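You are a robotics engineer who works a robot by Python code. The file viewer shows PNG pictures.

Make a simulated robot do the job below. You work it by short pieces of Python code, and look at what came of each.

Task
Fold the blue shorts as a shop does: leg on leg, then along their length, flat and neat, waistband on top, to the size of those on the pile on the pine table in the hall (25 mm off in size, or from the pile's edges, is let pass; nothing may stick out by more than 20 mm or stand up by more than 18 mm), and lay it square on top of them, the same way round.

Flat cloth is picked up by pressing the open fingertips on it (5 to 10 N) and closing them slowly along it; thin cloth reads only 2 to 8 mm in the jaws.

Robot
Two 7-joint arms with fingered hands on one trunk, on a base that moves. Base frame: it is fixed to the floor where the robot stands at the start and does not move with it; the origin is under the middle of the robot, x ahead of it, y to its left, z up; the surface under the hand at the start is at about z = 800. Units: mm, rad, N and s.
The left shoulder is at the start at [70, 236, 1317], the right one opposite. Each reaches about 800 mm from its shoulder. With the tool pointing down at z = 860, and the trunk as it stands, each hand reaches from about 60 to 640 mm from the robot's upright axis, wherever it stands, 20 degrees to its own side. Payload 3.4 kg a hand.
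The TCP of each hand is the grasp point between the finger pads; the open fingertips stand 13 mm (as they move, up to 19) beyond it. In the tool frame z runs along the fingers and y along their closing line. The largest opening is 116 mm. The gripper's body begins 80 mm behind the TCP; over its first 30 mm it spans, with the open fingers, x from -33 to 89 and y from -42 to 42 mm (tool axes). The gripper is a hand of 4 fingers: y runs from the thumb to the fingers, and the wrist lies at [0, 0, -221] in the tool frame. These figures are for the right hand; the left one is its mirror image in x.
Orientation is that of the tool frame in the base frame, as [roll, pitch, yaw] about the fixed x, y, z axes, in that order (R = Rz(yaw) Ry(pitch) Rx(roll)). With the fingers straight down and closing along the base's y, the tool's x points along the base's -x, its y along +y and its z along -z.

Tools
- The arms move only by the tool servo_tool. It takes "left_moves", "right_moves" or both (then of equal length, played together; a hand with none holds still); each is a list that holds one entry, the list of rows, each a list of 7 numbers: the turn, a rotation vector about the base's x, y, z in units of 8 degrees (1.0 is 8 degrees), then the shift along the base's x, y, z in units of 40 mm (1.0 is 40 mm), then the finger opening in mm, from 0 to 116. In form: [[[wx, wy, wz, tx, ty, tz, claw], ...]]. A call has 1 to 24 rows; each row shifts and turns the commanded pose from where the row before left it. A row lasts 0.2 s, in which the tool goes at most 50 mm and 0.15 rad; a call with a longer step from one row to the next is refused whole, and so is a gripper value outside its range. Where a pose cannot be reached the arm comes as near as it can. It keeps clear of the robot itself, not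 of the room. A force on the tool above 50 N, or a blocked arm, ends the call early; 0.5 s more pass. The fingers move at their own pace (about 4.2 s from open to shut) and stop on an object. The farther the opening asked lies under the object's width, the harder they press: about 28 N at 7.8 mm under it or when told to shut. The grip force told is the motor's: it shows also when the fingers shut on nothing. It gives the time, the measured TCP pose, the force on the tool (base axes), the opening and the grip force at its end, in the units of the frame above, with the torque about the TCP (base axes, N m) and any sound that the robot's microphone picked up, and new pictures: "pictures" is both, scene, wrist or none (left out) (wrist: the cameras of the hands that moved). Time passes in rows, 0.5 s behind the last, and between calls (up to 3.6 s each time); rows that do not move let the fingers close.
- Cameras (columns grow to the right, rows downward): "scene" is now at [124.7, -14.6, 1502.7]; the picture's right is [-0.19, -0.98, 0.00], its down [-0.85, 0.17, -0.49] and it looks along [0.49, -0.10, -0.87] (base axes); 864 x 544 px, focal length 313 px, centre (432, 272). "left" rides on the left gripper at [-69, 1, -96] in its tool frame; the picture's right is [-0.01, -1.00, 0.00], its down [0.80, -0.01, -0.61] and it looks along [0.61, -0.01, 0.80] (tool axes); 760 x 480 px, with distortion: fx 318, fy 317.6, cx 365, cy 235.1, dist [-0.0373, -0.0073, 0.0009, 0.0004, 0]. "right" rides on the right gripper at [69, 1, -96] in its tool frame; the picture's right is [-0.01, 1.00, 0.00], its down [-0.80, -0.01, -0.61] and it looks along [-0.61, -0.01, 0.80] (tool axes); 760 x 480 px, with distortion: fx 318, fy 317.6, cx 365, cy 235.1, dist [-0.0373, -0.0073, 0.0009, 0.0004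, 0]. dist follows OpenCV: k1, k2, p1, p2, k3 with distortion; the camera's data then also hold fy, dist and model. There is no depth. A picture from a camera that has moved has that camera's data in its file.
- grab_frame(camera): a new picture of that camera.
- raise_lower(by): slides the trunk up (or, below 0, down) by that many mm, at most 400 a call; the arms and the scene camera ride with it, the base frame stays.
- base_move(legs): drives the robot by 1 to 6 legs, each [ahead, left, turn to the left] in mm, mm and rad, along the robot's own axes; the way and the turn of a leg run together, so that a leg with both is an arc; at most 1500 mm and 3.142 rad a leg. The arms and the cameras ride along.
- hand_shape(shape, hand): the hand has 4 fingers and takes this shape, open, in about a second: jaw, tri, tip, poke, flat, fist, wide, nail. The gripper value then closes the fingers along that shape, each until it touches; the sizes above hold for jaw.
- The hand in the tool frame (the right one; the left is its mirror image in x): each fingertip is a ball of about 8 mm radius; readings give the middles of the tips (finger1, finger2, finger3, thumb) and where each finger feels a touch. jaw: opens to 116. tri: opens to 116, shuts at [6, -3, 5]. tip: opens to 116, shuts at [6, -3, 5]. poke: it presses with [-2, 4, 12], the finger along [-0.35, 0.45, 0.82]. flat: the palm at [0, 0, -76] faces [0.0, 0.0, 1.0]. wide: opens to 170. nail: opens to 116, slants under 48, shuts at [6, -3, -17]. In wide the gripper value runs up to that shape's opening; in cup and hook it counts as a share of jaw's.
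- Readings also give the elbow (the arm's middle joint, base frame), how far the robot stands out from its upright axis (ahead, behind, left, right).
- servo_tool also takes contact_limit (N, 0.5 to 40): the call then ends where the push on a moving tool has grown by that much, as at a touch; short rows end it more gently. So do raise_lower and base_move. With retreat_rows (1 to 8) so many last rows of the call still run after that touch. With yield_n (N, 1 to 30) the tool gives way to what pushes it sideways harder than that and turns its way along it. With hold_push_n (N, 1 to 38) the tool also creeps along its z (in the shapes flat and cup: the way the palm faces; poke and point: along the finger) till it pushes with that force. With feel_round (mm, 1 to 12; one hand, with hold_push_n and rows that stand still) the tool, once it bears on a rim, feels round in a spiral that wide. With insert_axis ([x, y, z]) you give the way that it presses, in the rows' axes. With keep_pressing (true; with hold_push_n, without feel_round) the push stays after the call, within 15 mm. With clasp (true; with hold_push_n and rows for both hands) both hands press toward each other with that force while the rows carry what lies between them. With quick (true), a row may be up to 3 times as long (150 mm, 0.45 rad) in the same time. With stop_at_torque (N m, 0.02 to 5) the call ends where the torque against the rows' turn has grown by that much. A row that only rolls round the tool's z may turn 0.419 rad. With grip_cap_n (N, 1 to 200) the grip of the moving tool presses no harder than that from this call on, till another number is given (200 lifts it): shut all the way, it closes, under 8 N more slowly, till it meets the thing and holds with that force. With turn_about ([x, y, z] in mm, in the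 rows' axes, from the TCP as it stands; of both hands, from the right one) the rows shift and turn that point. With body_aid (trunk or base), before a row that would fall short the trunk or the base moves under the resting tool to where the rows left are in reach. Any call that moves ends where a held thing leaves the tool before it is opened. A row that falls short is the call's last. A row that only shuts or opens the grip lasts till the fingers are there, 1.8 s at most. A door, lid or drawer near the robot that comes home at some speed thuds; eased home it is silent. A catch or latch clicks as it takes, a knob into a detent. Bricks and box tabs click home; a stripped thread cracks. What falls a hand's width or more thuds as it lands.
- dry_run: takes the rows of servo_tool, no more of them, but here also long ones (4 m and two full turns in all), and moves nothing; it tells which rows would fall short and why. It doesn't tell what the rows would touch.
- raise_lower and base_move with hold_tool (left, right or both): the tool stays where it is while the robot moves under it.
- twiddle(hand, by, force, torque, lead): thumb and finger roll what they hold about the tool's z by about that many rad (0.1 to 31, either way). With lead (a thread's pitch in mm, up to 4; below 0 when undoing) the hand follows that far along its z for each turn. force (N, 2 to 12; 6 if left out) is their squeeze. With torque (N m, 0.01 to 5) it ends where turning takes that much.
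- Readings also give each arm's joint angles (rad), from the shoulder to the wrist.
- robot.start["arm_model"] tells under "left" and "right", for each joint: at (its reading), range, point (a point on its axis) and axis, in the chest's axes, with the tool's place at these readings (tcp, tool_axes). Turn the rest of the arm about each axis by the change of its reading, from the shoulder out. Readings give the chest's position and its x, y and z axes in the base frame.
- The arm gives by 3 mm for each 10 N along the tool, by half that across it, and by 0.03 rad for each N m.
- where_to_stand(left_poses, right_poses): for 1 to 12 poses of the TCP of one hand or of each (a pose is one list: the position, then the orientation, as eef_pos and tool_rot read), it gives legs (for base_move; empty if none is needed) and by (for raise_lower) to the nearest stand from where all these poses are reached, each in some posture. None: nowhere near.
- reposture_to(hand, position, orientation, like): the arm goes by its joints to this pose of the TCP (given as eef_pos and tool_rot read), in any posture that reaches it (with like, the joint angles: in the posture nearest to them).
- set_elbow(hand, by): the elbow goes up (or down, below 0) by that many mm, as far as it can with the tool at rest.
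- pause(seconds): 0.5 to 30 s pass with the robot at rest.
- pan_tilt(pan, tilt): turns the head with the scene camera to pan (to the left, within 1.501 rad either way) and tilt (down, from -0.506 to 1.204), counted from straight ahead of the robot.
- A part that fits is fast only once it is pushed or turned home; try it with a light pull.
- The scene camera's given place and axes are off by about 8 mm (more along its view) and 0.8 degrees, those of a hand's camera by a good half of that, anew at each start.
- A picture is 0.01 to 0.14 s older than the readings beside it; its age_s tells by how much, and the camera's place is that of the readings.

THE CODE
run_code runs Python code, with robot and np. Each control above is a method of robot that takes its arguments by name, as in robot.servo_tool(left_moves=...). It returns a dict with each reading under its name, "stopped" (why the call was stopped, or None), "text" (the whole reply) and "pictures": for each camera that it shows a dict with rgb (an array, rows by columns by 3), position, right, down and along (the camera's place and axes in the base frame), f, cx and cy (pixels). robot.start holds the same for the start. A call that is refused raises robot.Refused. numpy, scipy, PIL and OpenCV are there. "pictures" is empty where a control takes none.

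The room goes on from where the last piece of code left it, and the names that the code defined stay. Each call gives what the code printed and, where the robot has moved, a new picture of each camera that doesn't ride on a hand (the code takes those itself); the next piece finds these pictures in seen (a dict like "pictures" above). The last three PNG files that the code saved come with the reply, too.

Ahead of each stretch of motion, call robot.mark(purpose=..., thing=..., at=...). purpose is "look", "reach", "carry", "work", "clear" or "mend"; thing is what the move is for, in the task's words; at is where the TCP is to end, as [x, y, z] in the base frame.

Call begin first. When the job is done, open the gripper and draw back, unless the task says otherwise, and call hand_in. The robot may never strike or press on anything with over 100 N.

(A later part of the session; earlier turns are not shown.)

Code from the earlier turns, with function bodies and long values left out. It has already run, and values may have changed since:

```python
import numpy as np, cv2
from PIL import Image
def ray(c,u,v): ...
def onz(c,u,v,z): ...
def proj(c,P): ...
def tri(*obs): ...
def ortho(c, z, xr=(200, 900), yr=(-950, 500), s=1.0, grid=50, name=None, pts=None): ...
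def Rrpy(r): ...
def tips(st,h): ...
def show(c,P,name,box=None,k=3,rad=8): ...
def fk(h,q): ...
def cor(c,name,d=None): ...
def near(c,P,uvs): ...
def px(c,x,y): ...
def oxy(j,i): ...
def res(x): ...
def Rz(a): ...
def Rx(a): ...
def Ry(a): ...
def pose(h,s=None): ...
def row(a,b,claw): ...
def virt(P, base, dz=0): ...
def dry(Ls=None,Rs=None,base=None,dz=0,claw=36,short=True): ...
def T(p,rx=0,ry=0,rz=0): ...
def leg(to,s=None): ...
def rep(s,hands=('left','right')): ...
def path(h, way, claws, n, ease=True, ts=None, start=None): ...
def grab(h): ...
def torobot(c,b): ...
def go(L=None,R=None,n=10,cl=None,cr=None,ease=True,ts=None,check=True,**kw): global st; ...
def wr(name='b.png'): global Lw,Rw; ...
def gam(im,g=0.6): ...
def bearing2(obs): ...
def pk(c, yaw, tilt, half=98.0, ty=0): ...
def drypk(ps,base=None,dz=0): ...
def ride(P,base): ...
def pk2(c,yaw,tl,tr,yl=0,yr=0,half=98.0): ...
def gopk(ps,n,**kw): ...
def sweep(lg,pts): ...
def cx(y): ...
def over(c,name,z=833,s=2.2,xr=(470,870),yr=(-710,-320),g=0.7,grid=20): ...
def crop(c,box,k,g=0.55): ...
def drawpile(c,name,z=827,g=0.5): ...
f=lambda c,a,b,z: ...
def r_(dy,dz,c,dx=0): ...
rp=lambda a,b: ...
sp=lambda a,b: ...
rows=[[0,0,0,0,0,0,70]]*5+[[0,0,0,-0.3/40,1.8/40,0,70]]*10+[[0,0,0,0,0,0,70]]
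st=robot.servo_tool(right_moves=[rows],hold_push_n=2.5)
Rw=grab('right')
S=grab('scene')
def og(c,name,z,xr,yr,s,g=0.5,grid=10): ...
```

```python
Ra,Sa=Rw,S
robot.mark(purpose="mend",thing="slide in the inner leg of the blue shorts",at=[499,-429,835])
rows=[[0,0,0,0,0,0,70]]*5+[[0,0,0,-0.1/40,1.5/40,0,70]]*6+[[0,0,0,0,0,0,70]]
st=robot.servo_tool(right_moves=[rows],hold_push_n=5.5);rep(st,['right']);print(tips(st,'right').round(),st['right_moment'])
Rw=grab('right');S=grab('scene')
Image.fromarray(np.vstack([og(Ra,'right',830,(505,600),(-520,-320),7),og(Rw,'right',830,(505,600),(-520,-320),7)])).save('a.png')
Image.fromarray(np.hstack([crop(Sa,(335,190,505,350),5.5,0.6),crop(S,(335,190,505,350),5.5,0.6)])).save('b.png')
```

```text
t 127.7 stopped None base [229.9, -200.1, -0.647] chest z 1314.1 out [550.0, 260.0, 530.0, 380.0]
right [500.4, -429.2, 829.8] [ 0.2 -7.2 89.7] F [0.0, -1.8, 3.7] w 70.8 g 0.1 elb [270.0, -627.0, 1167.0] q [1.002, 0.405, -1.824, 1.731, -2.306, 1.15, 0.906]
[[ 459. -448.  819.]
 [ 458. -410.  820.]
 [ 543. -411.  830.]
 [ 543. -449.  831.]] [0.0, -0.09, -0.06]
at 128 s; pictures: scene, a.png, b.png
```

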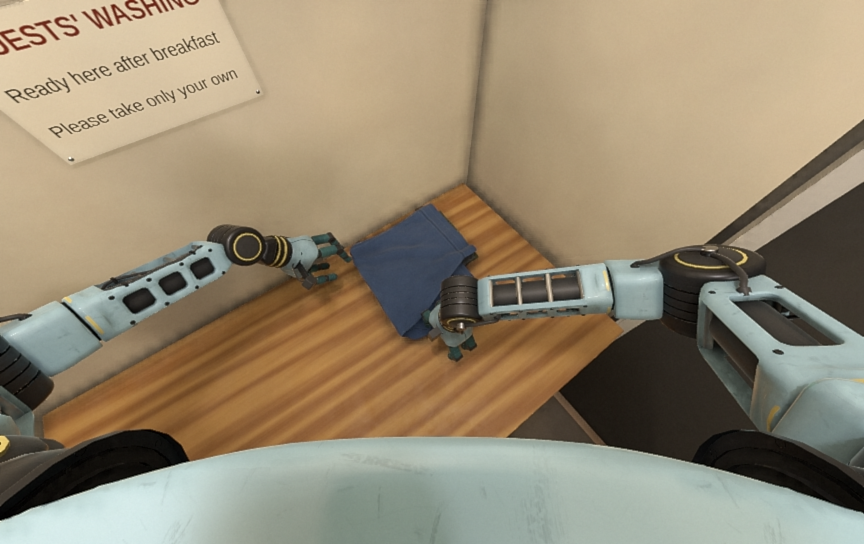

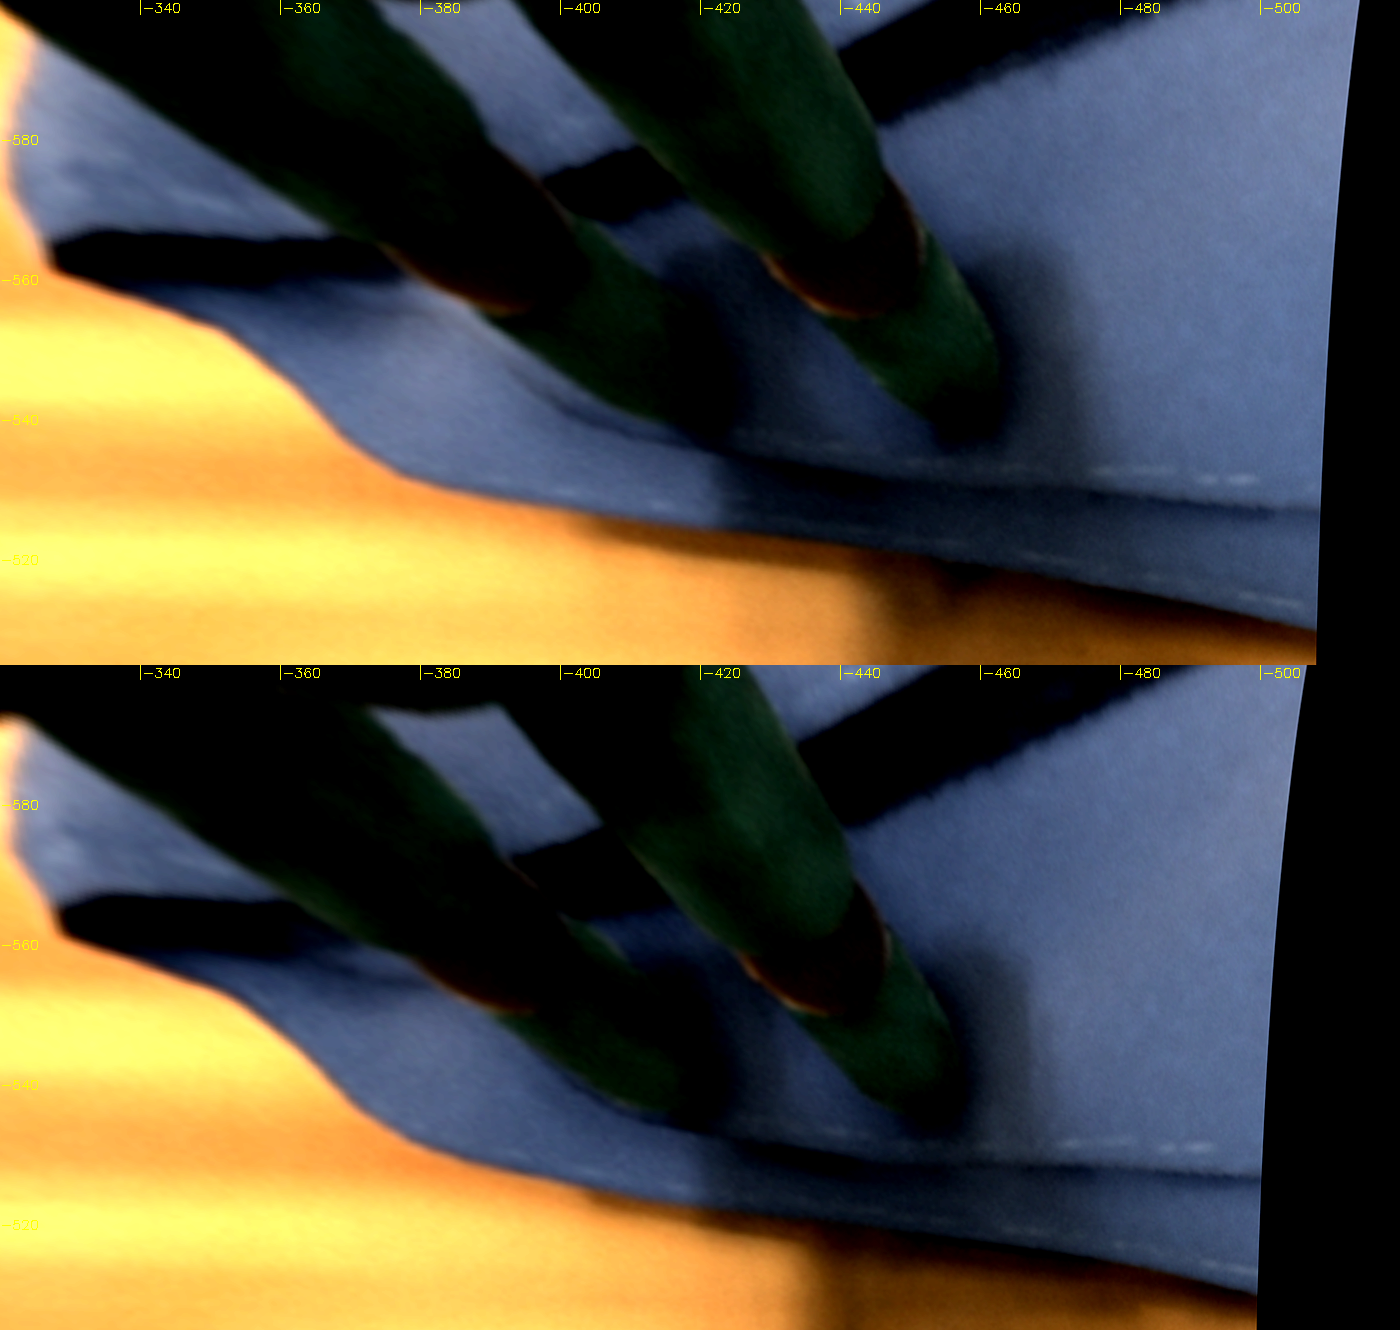

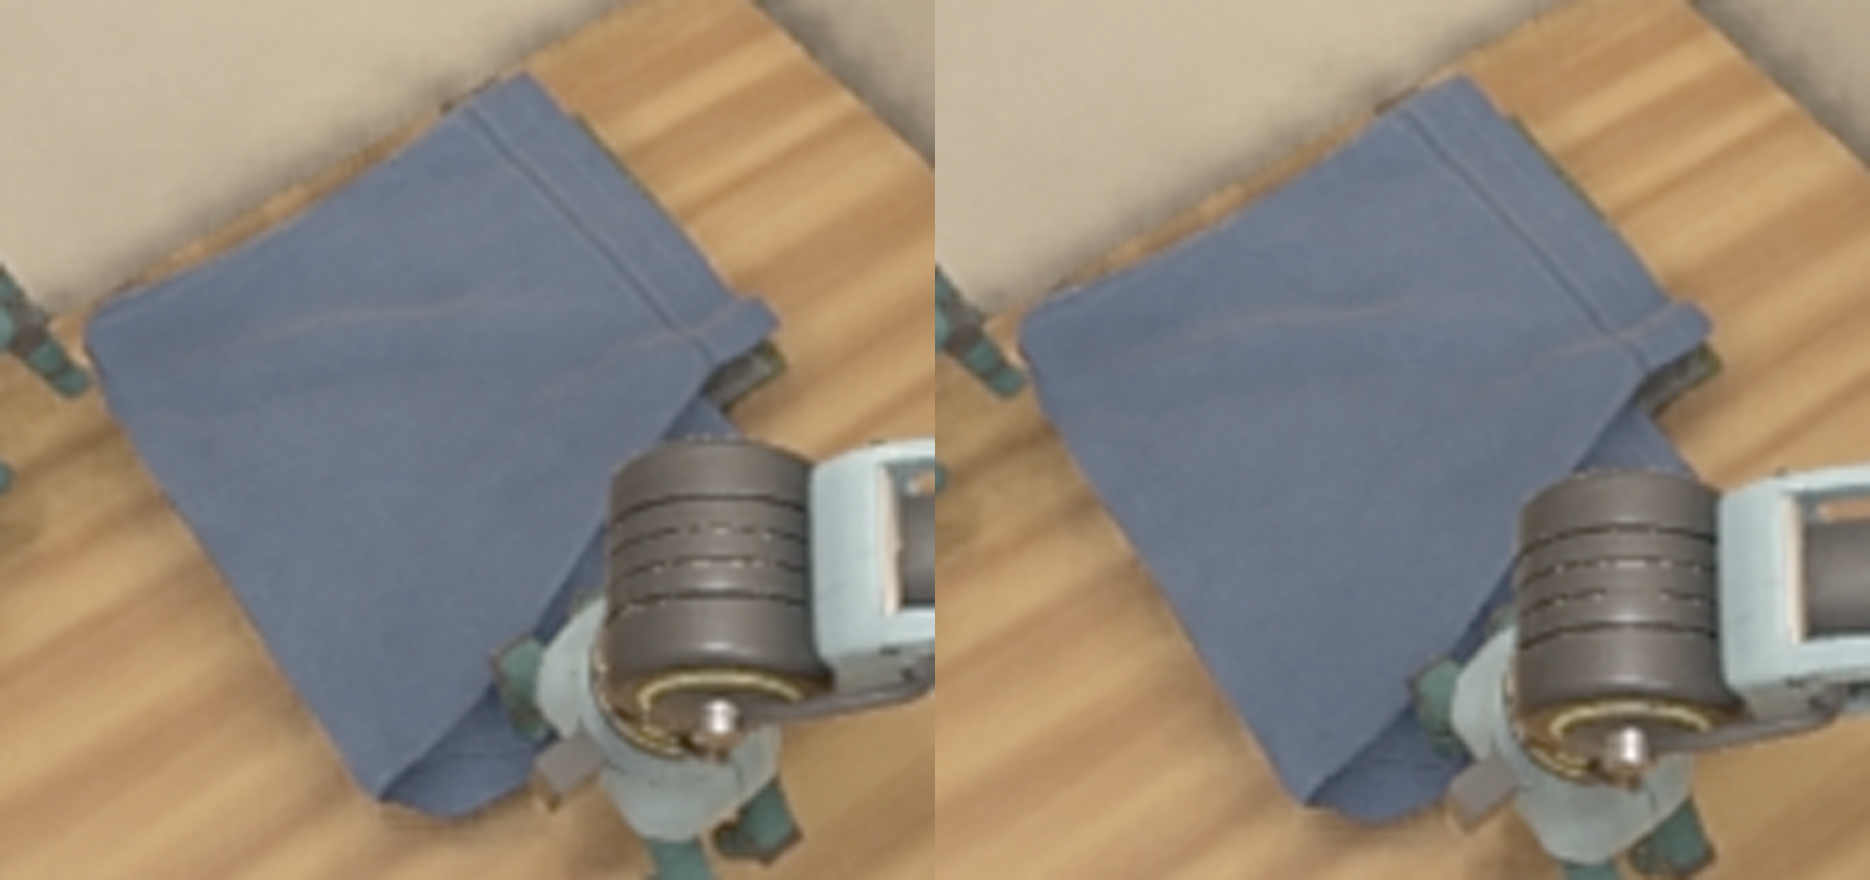

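```python
robot.mark(purpose="clear",thing="the folded blue shorts",at=[440,-590,930])
go(R=[T((499,-430,858),0,-7,90),T((470,-500,905),0,-7,90),T((440,-590,930),0,-7,90)],n=13,cr=[70,70,90,110],ts=[0,.32,.66,1])
Rw=grab('right');S=grab('scene');Lw=grab('left')
Image.fromarray(gam(Rw['rgb'],0.6)).resize((1520,960),Image.BICUBIC).save('c.png')
Image.fromarray(np.hstack([crop(S,(335,190,505,350),5.5,0.6),over(S,'scene',z=834)])).save('a.png')
```

```text
t 131.0 stopped None base [229.8, -200.1, -0.647] chest z 1314.8 out [550.0, 260.0, 530.0, 520.0]
left [774.1, -318.5, 891.7] [-35.8   0.5 179.3] F [-3.1, 0.9, -0.5] w 38.7 g 0.0 elb [646.0, 63.0, 1190.0] q [0.597, 1.04, -1.082, 1.614, 1.464, -0.663, -0.627]
right [440.6, -590.7, 929.2] [-0.1 -6.7 90.3] F [0.3, 0.1, 0.0] w 111.3 g 0.2 elb [147.0, -698.0, 1252.0] q [1.227, 0.99, -1.735, 2.042, -2.021, 1.161, 0.497]
at 131 s; pictures: scene, c.png, a.png
```

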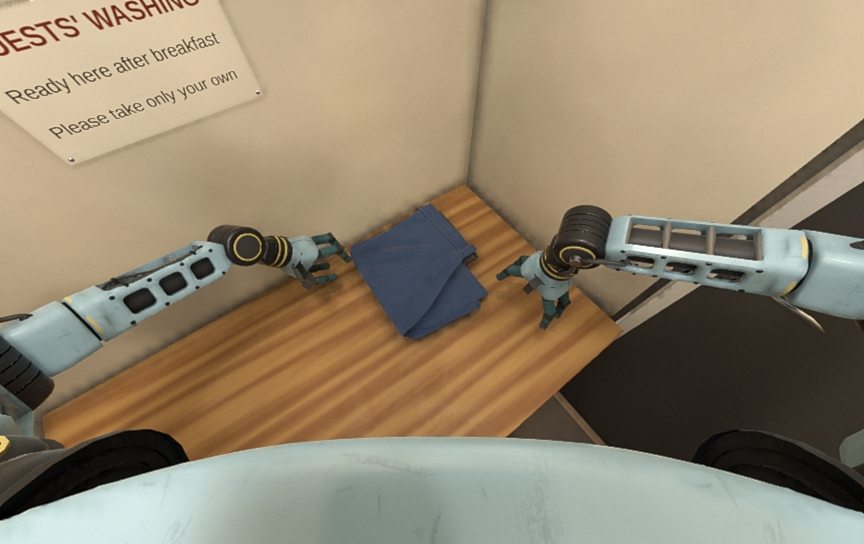

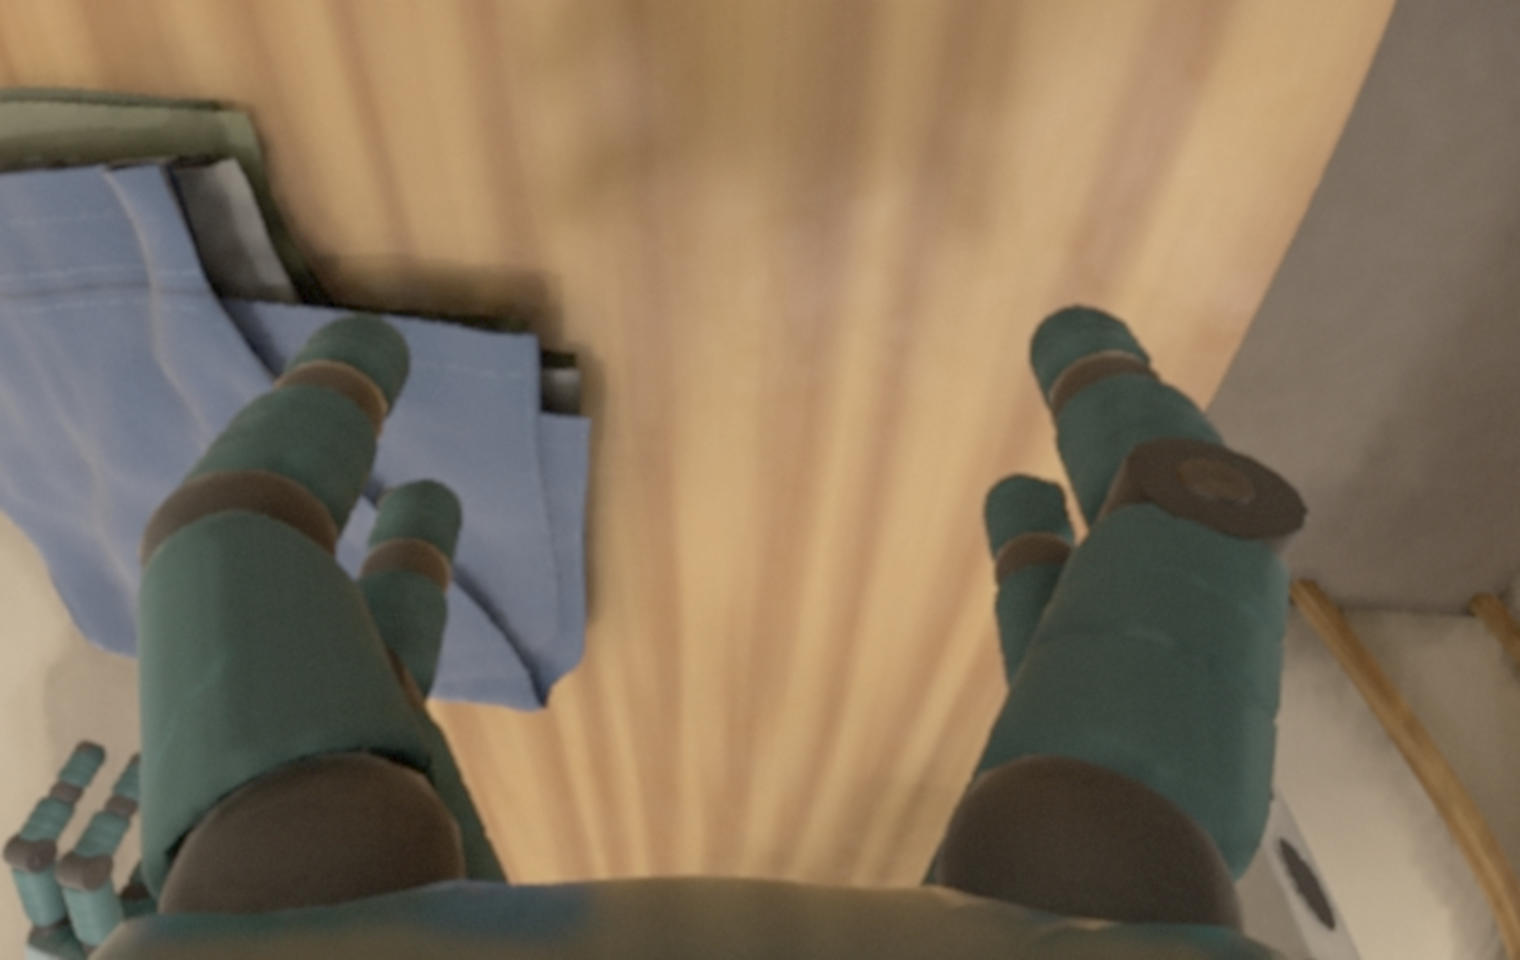

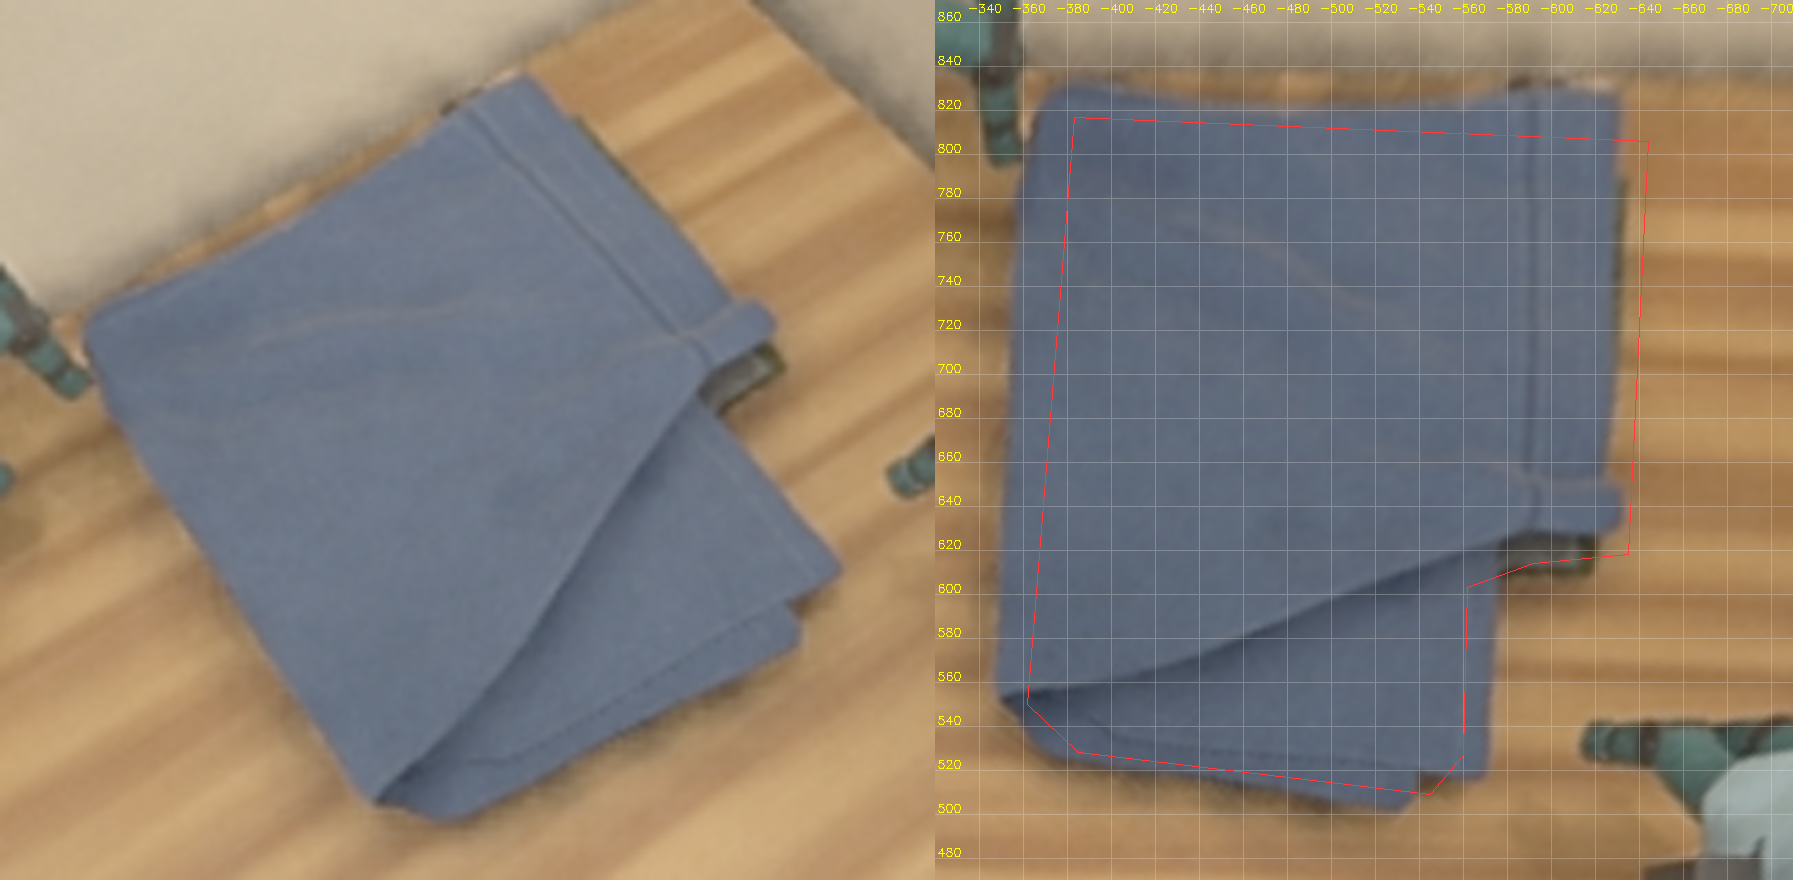

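```python
Rc=cor(Rw,'right');Lc=cor(Lw,'left');cs=cor(S,'scene')
rp=lambda a,b:(a/2-.25,b/2-.25);sp=lambda a,b:(335+a/5.5-.41,190+b/5.5-.41)
Q={}
for k,r_p,s_p in[('inner hem',(537,335),(843,571)),('outer hem',(590,418),(800,641)),('waist corner',(163,166),(777,325)),('loop top',(135,169),(757,299)),('fold near',(546,707),(376,802)),('grey waist',(234,158),(772,367))]:
    Q[k]=tri((Rc,*rp(*r_p)),(cs,*sp(*s_p)));print(k,Q[k])
print('grey lower hem',onz(Rc,*rp(579,368),817).round(),'olive hem',onz(Rc,*rp(575,353),803).round(),onz(Rc,*rp(528,320),806).round())
U=np.array([[np.cos(np.radians(-3)),np.sin(np.radians(-3))],[-np.sin(np.radians(-3)),np.cos(np.radians(-3))]])
grey0=np.array([[815,-380],[806,-641],[615,-628],[549,-360],[507,-542],[690,-365]])@U.T
edge=[onz(cs,*sp(a,b),838)[:2] for a,b in[(84,335),(100,395),(200,545),(300,690),(355,775)]]
blue=np.array([Q[k][0][:2] for k in('inner hem','outer hem','waist corner','fold near')]+edge+[onz(cs,*sp(528,72),847)[:2],onz(cs,*sp(95,312),850)[:2],onz(cs,*sp(300,210),842)[:2]])@U.T
print('pile',grey0.min(0).round(),grey0.max(0).round(),np.ptp(grey0,axis=0).round());print('blue',blue.min(0).round(),blue.max(0).round(),np.ptp(blue,axis=0).round())
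Image.fromarray(crop(Rw,(0,30,320,240),5,0.45)).save('c.png')
Image.fromarray(crop(Lw,(60,0,420,260),4.5,0.6)).save('b.png')
```

```text
inner hem (array([ 515.8, -568.4,  835.6]), [0.3, 0.3])
outer hem (array([ 503.4, -533.5,  831.8]), [0.3, 0.3])
waist corner (array([ 625.5, -625.2,  842.7]), [0.7, 0.7])
loop top (array([ 640.4, -625.7,  842.1]), [3.2, 3.2])
fold near (array([ 551.3, -349.8,  841.3]), [1.3, 1.3])
grey waist (array([ 620.8, -621.7,  817.9]), [0.2, 0.2])
grey lower hem [ 511. -546.  817.] olive hem [ 517. -545.  803.] [ 532. -560.  806.]
pile [ 535. -598.] [ 838. -328.] [304. 270.]
blue [ 531. -592.] [ 849. -316.] [318. 276.]
at 131 s; pictures: c.png, b.png
```

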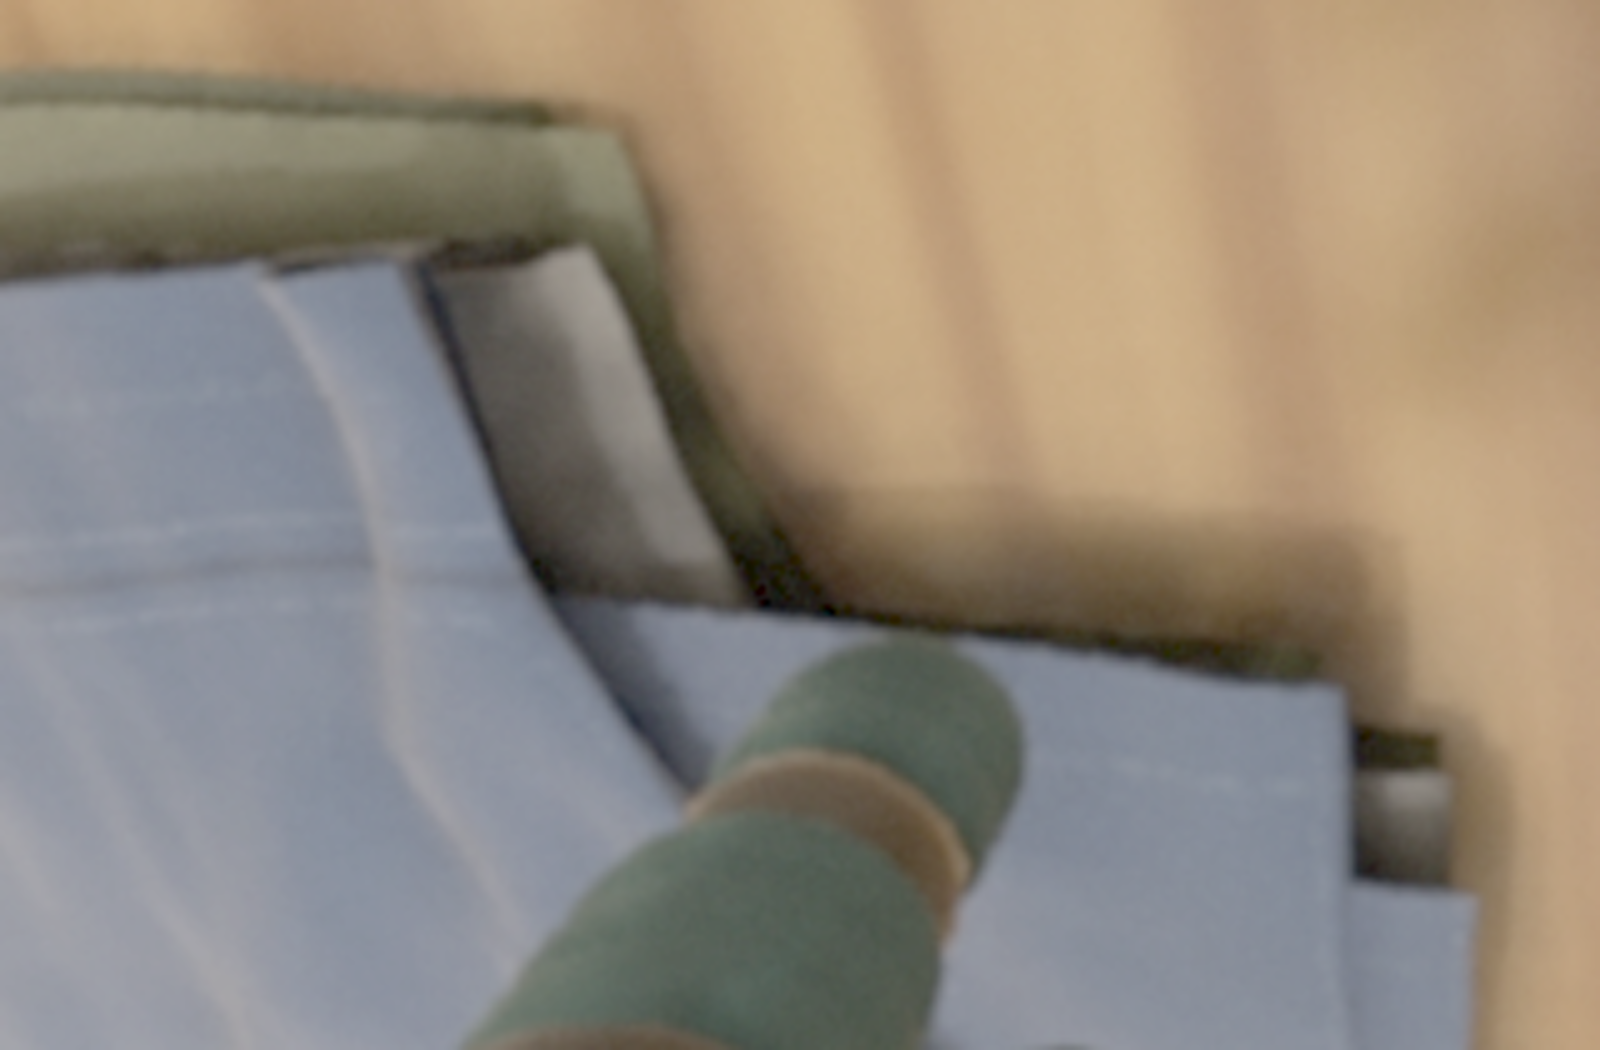

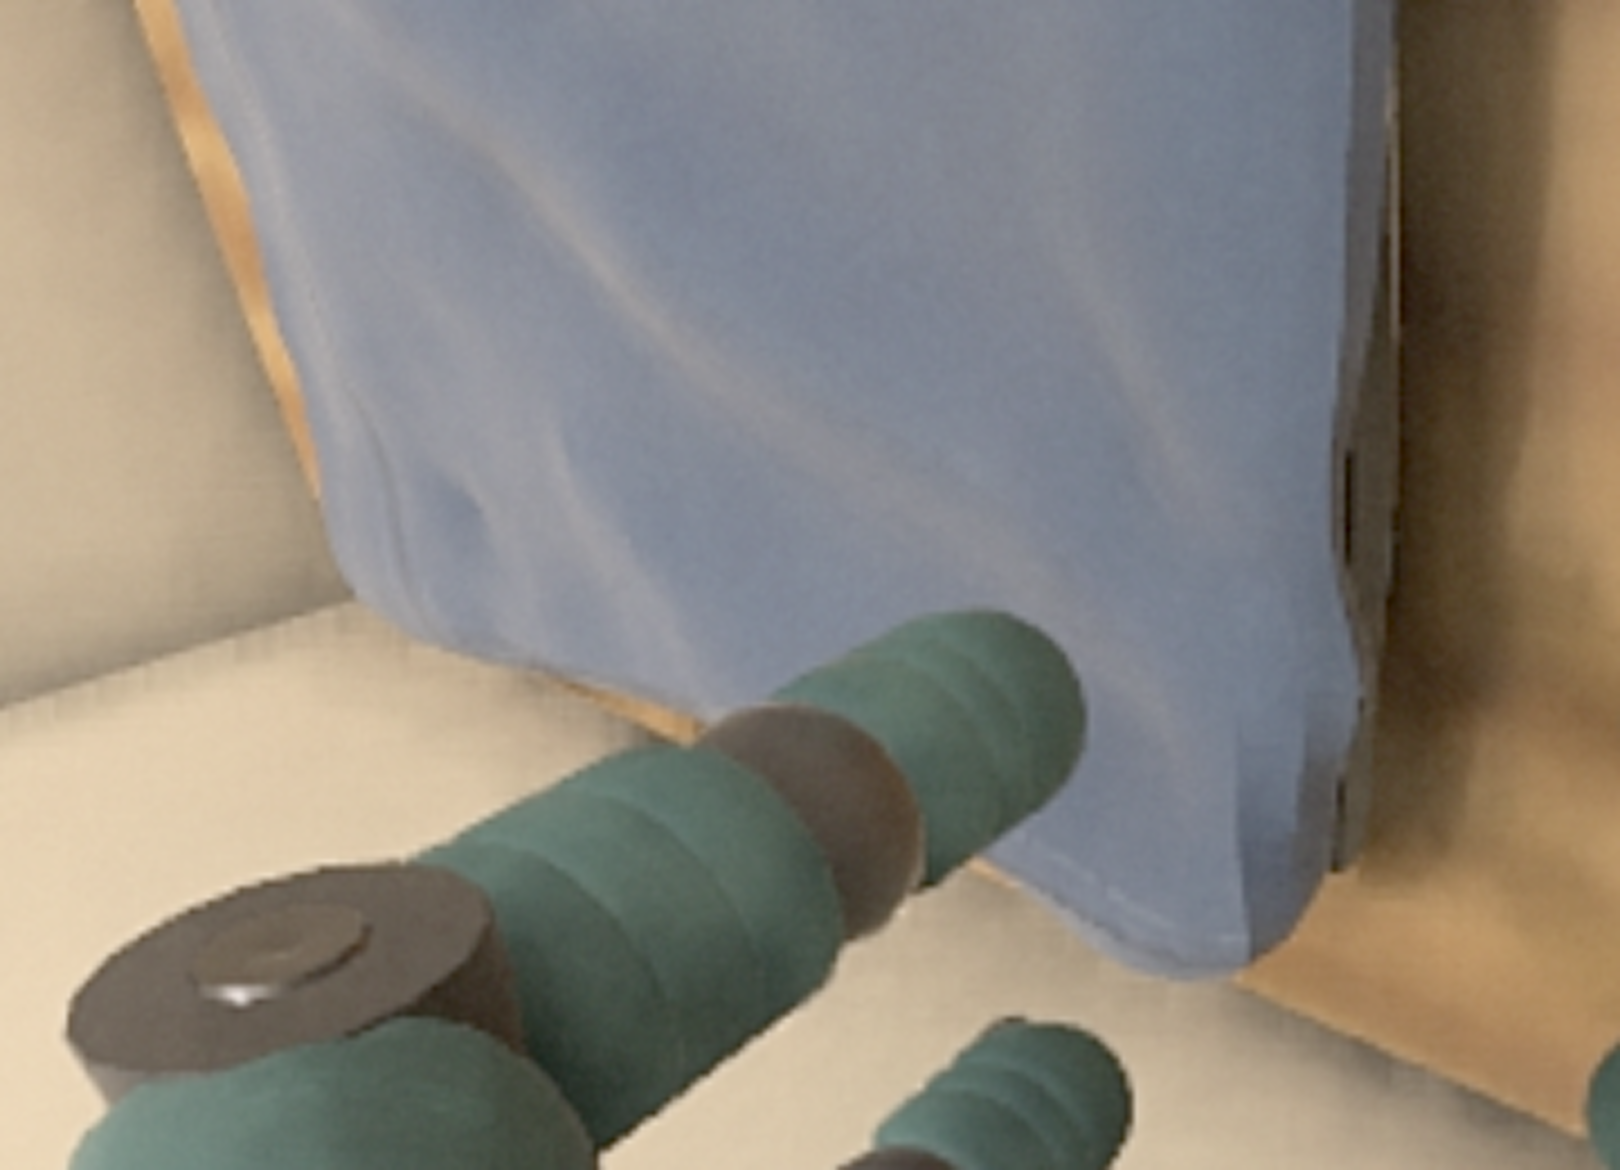

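```python
robot.mark(purpose="clear",thing="the folded blue shorts",at=[700,-200,970])
p,R=pose('left')
go(L=[(np.array([700,-200,970.]),Rx(18)@R)],n=12,cl=[39,110])
S=grab('scene');Image.fromarray(np.hstack([crop(S,(335,190,505,350),5.5,0.6),over(S,'scene',z=838)])).save('a.png')
wr()
```

```text
t 133.8 stopped None base [229.9, -200.1, -0.647] chest z 1314.8 out [480.0, 260.0, 570.0, 520.0]
left [700.6, -200.0, 969.9] [-17.7   0.5 179.8] F [-1.8, 0.3, -0.7] w 111.9 g 0.0 elb [622.0, 143.0, 1290.0] q [0.597, 1.517, -1.058, 2.215, 1.321, -0.934, -0.223]
right [440.5, -590.3, 929.0] [-0.1 -6.6 90.3] F [0.2, 0.0, 0.2] w 111.3 g 0.0 elb [147.0, -698.0, 1252.0] q [1.227, 0.988, -1.737, 2.04, -2.021, 1.162, 0.499]
at 134 s; pictures: scene, a.png, b.png
```

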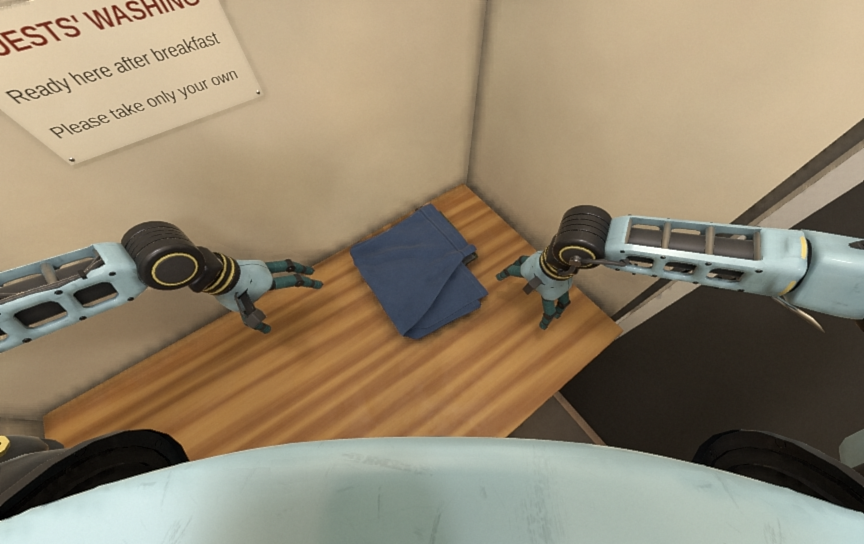

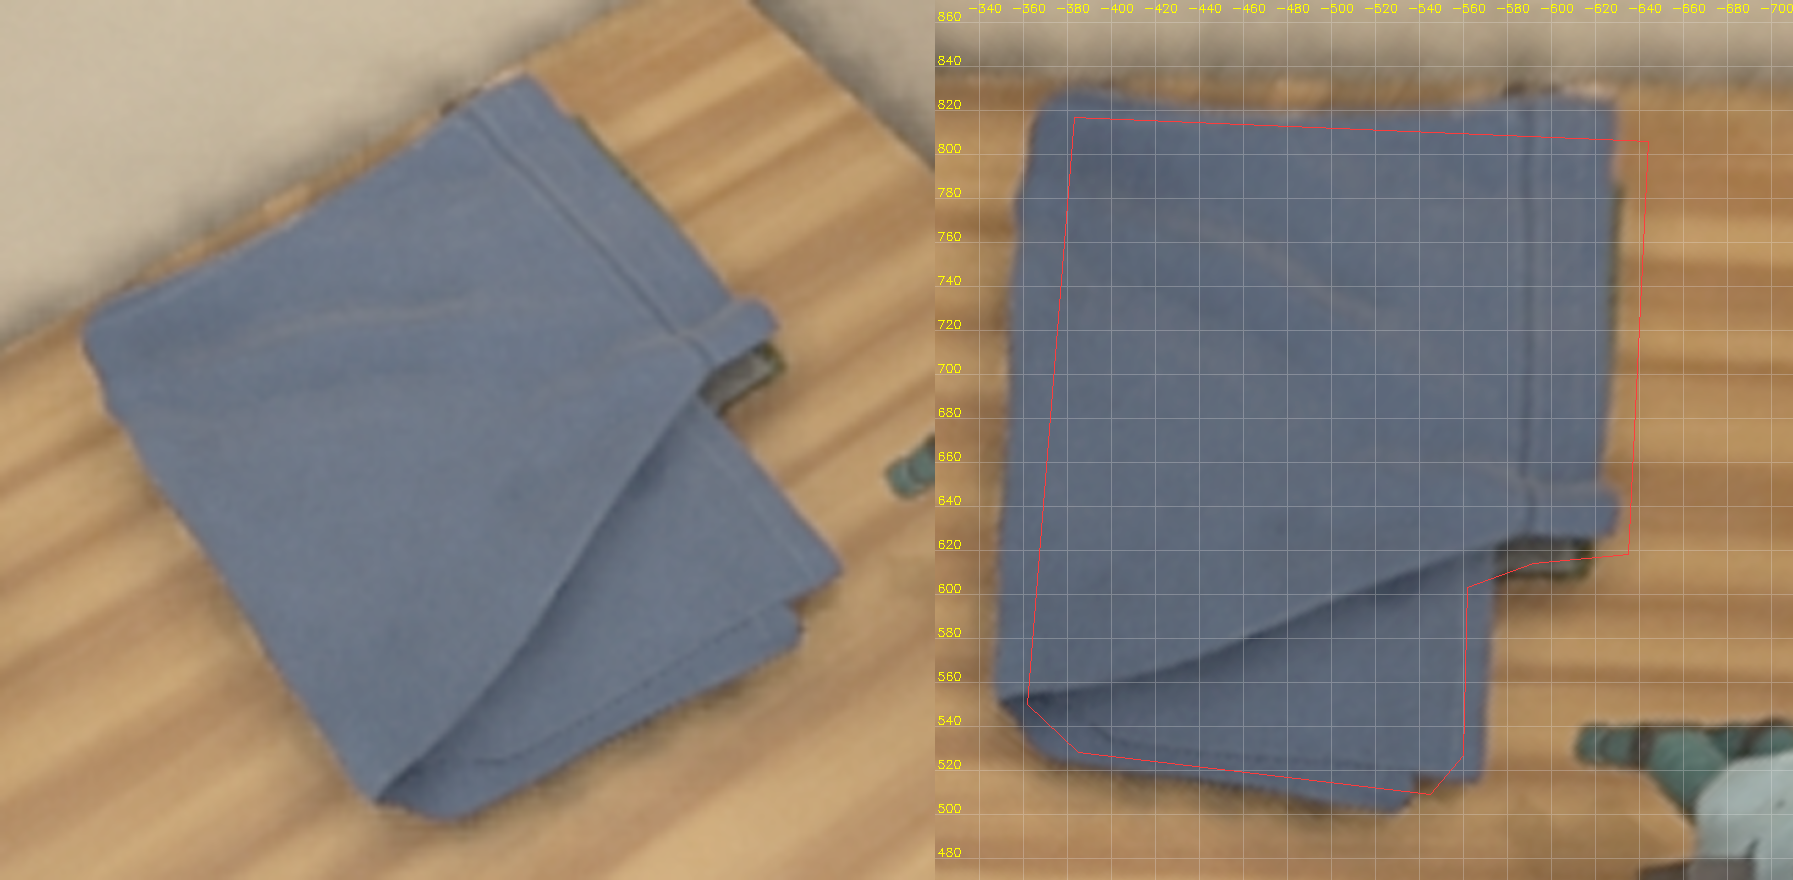

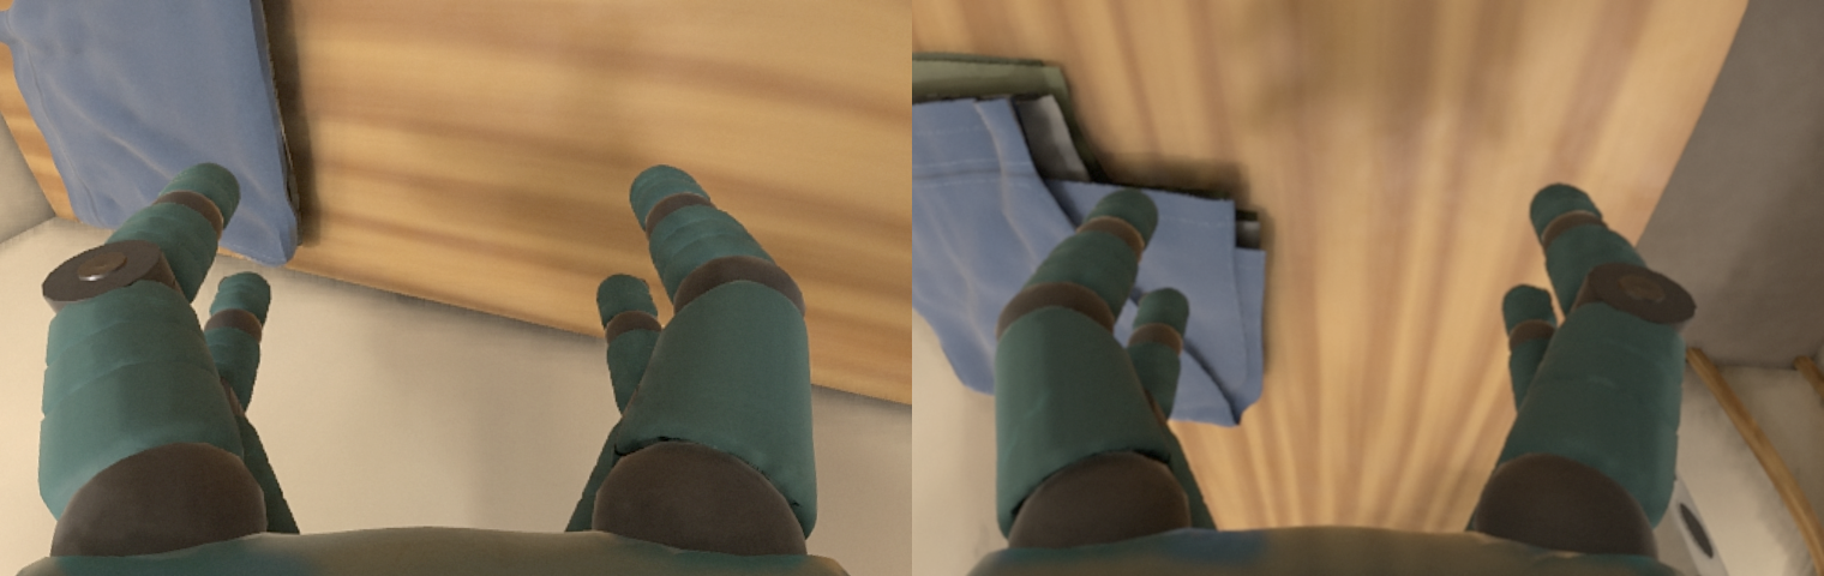

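Request:
hand_in()

```text
Handed in.
```

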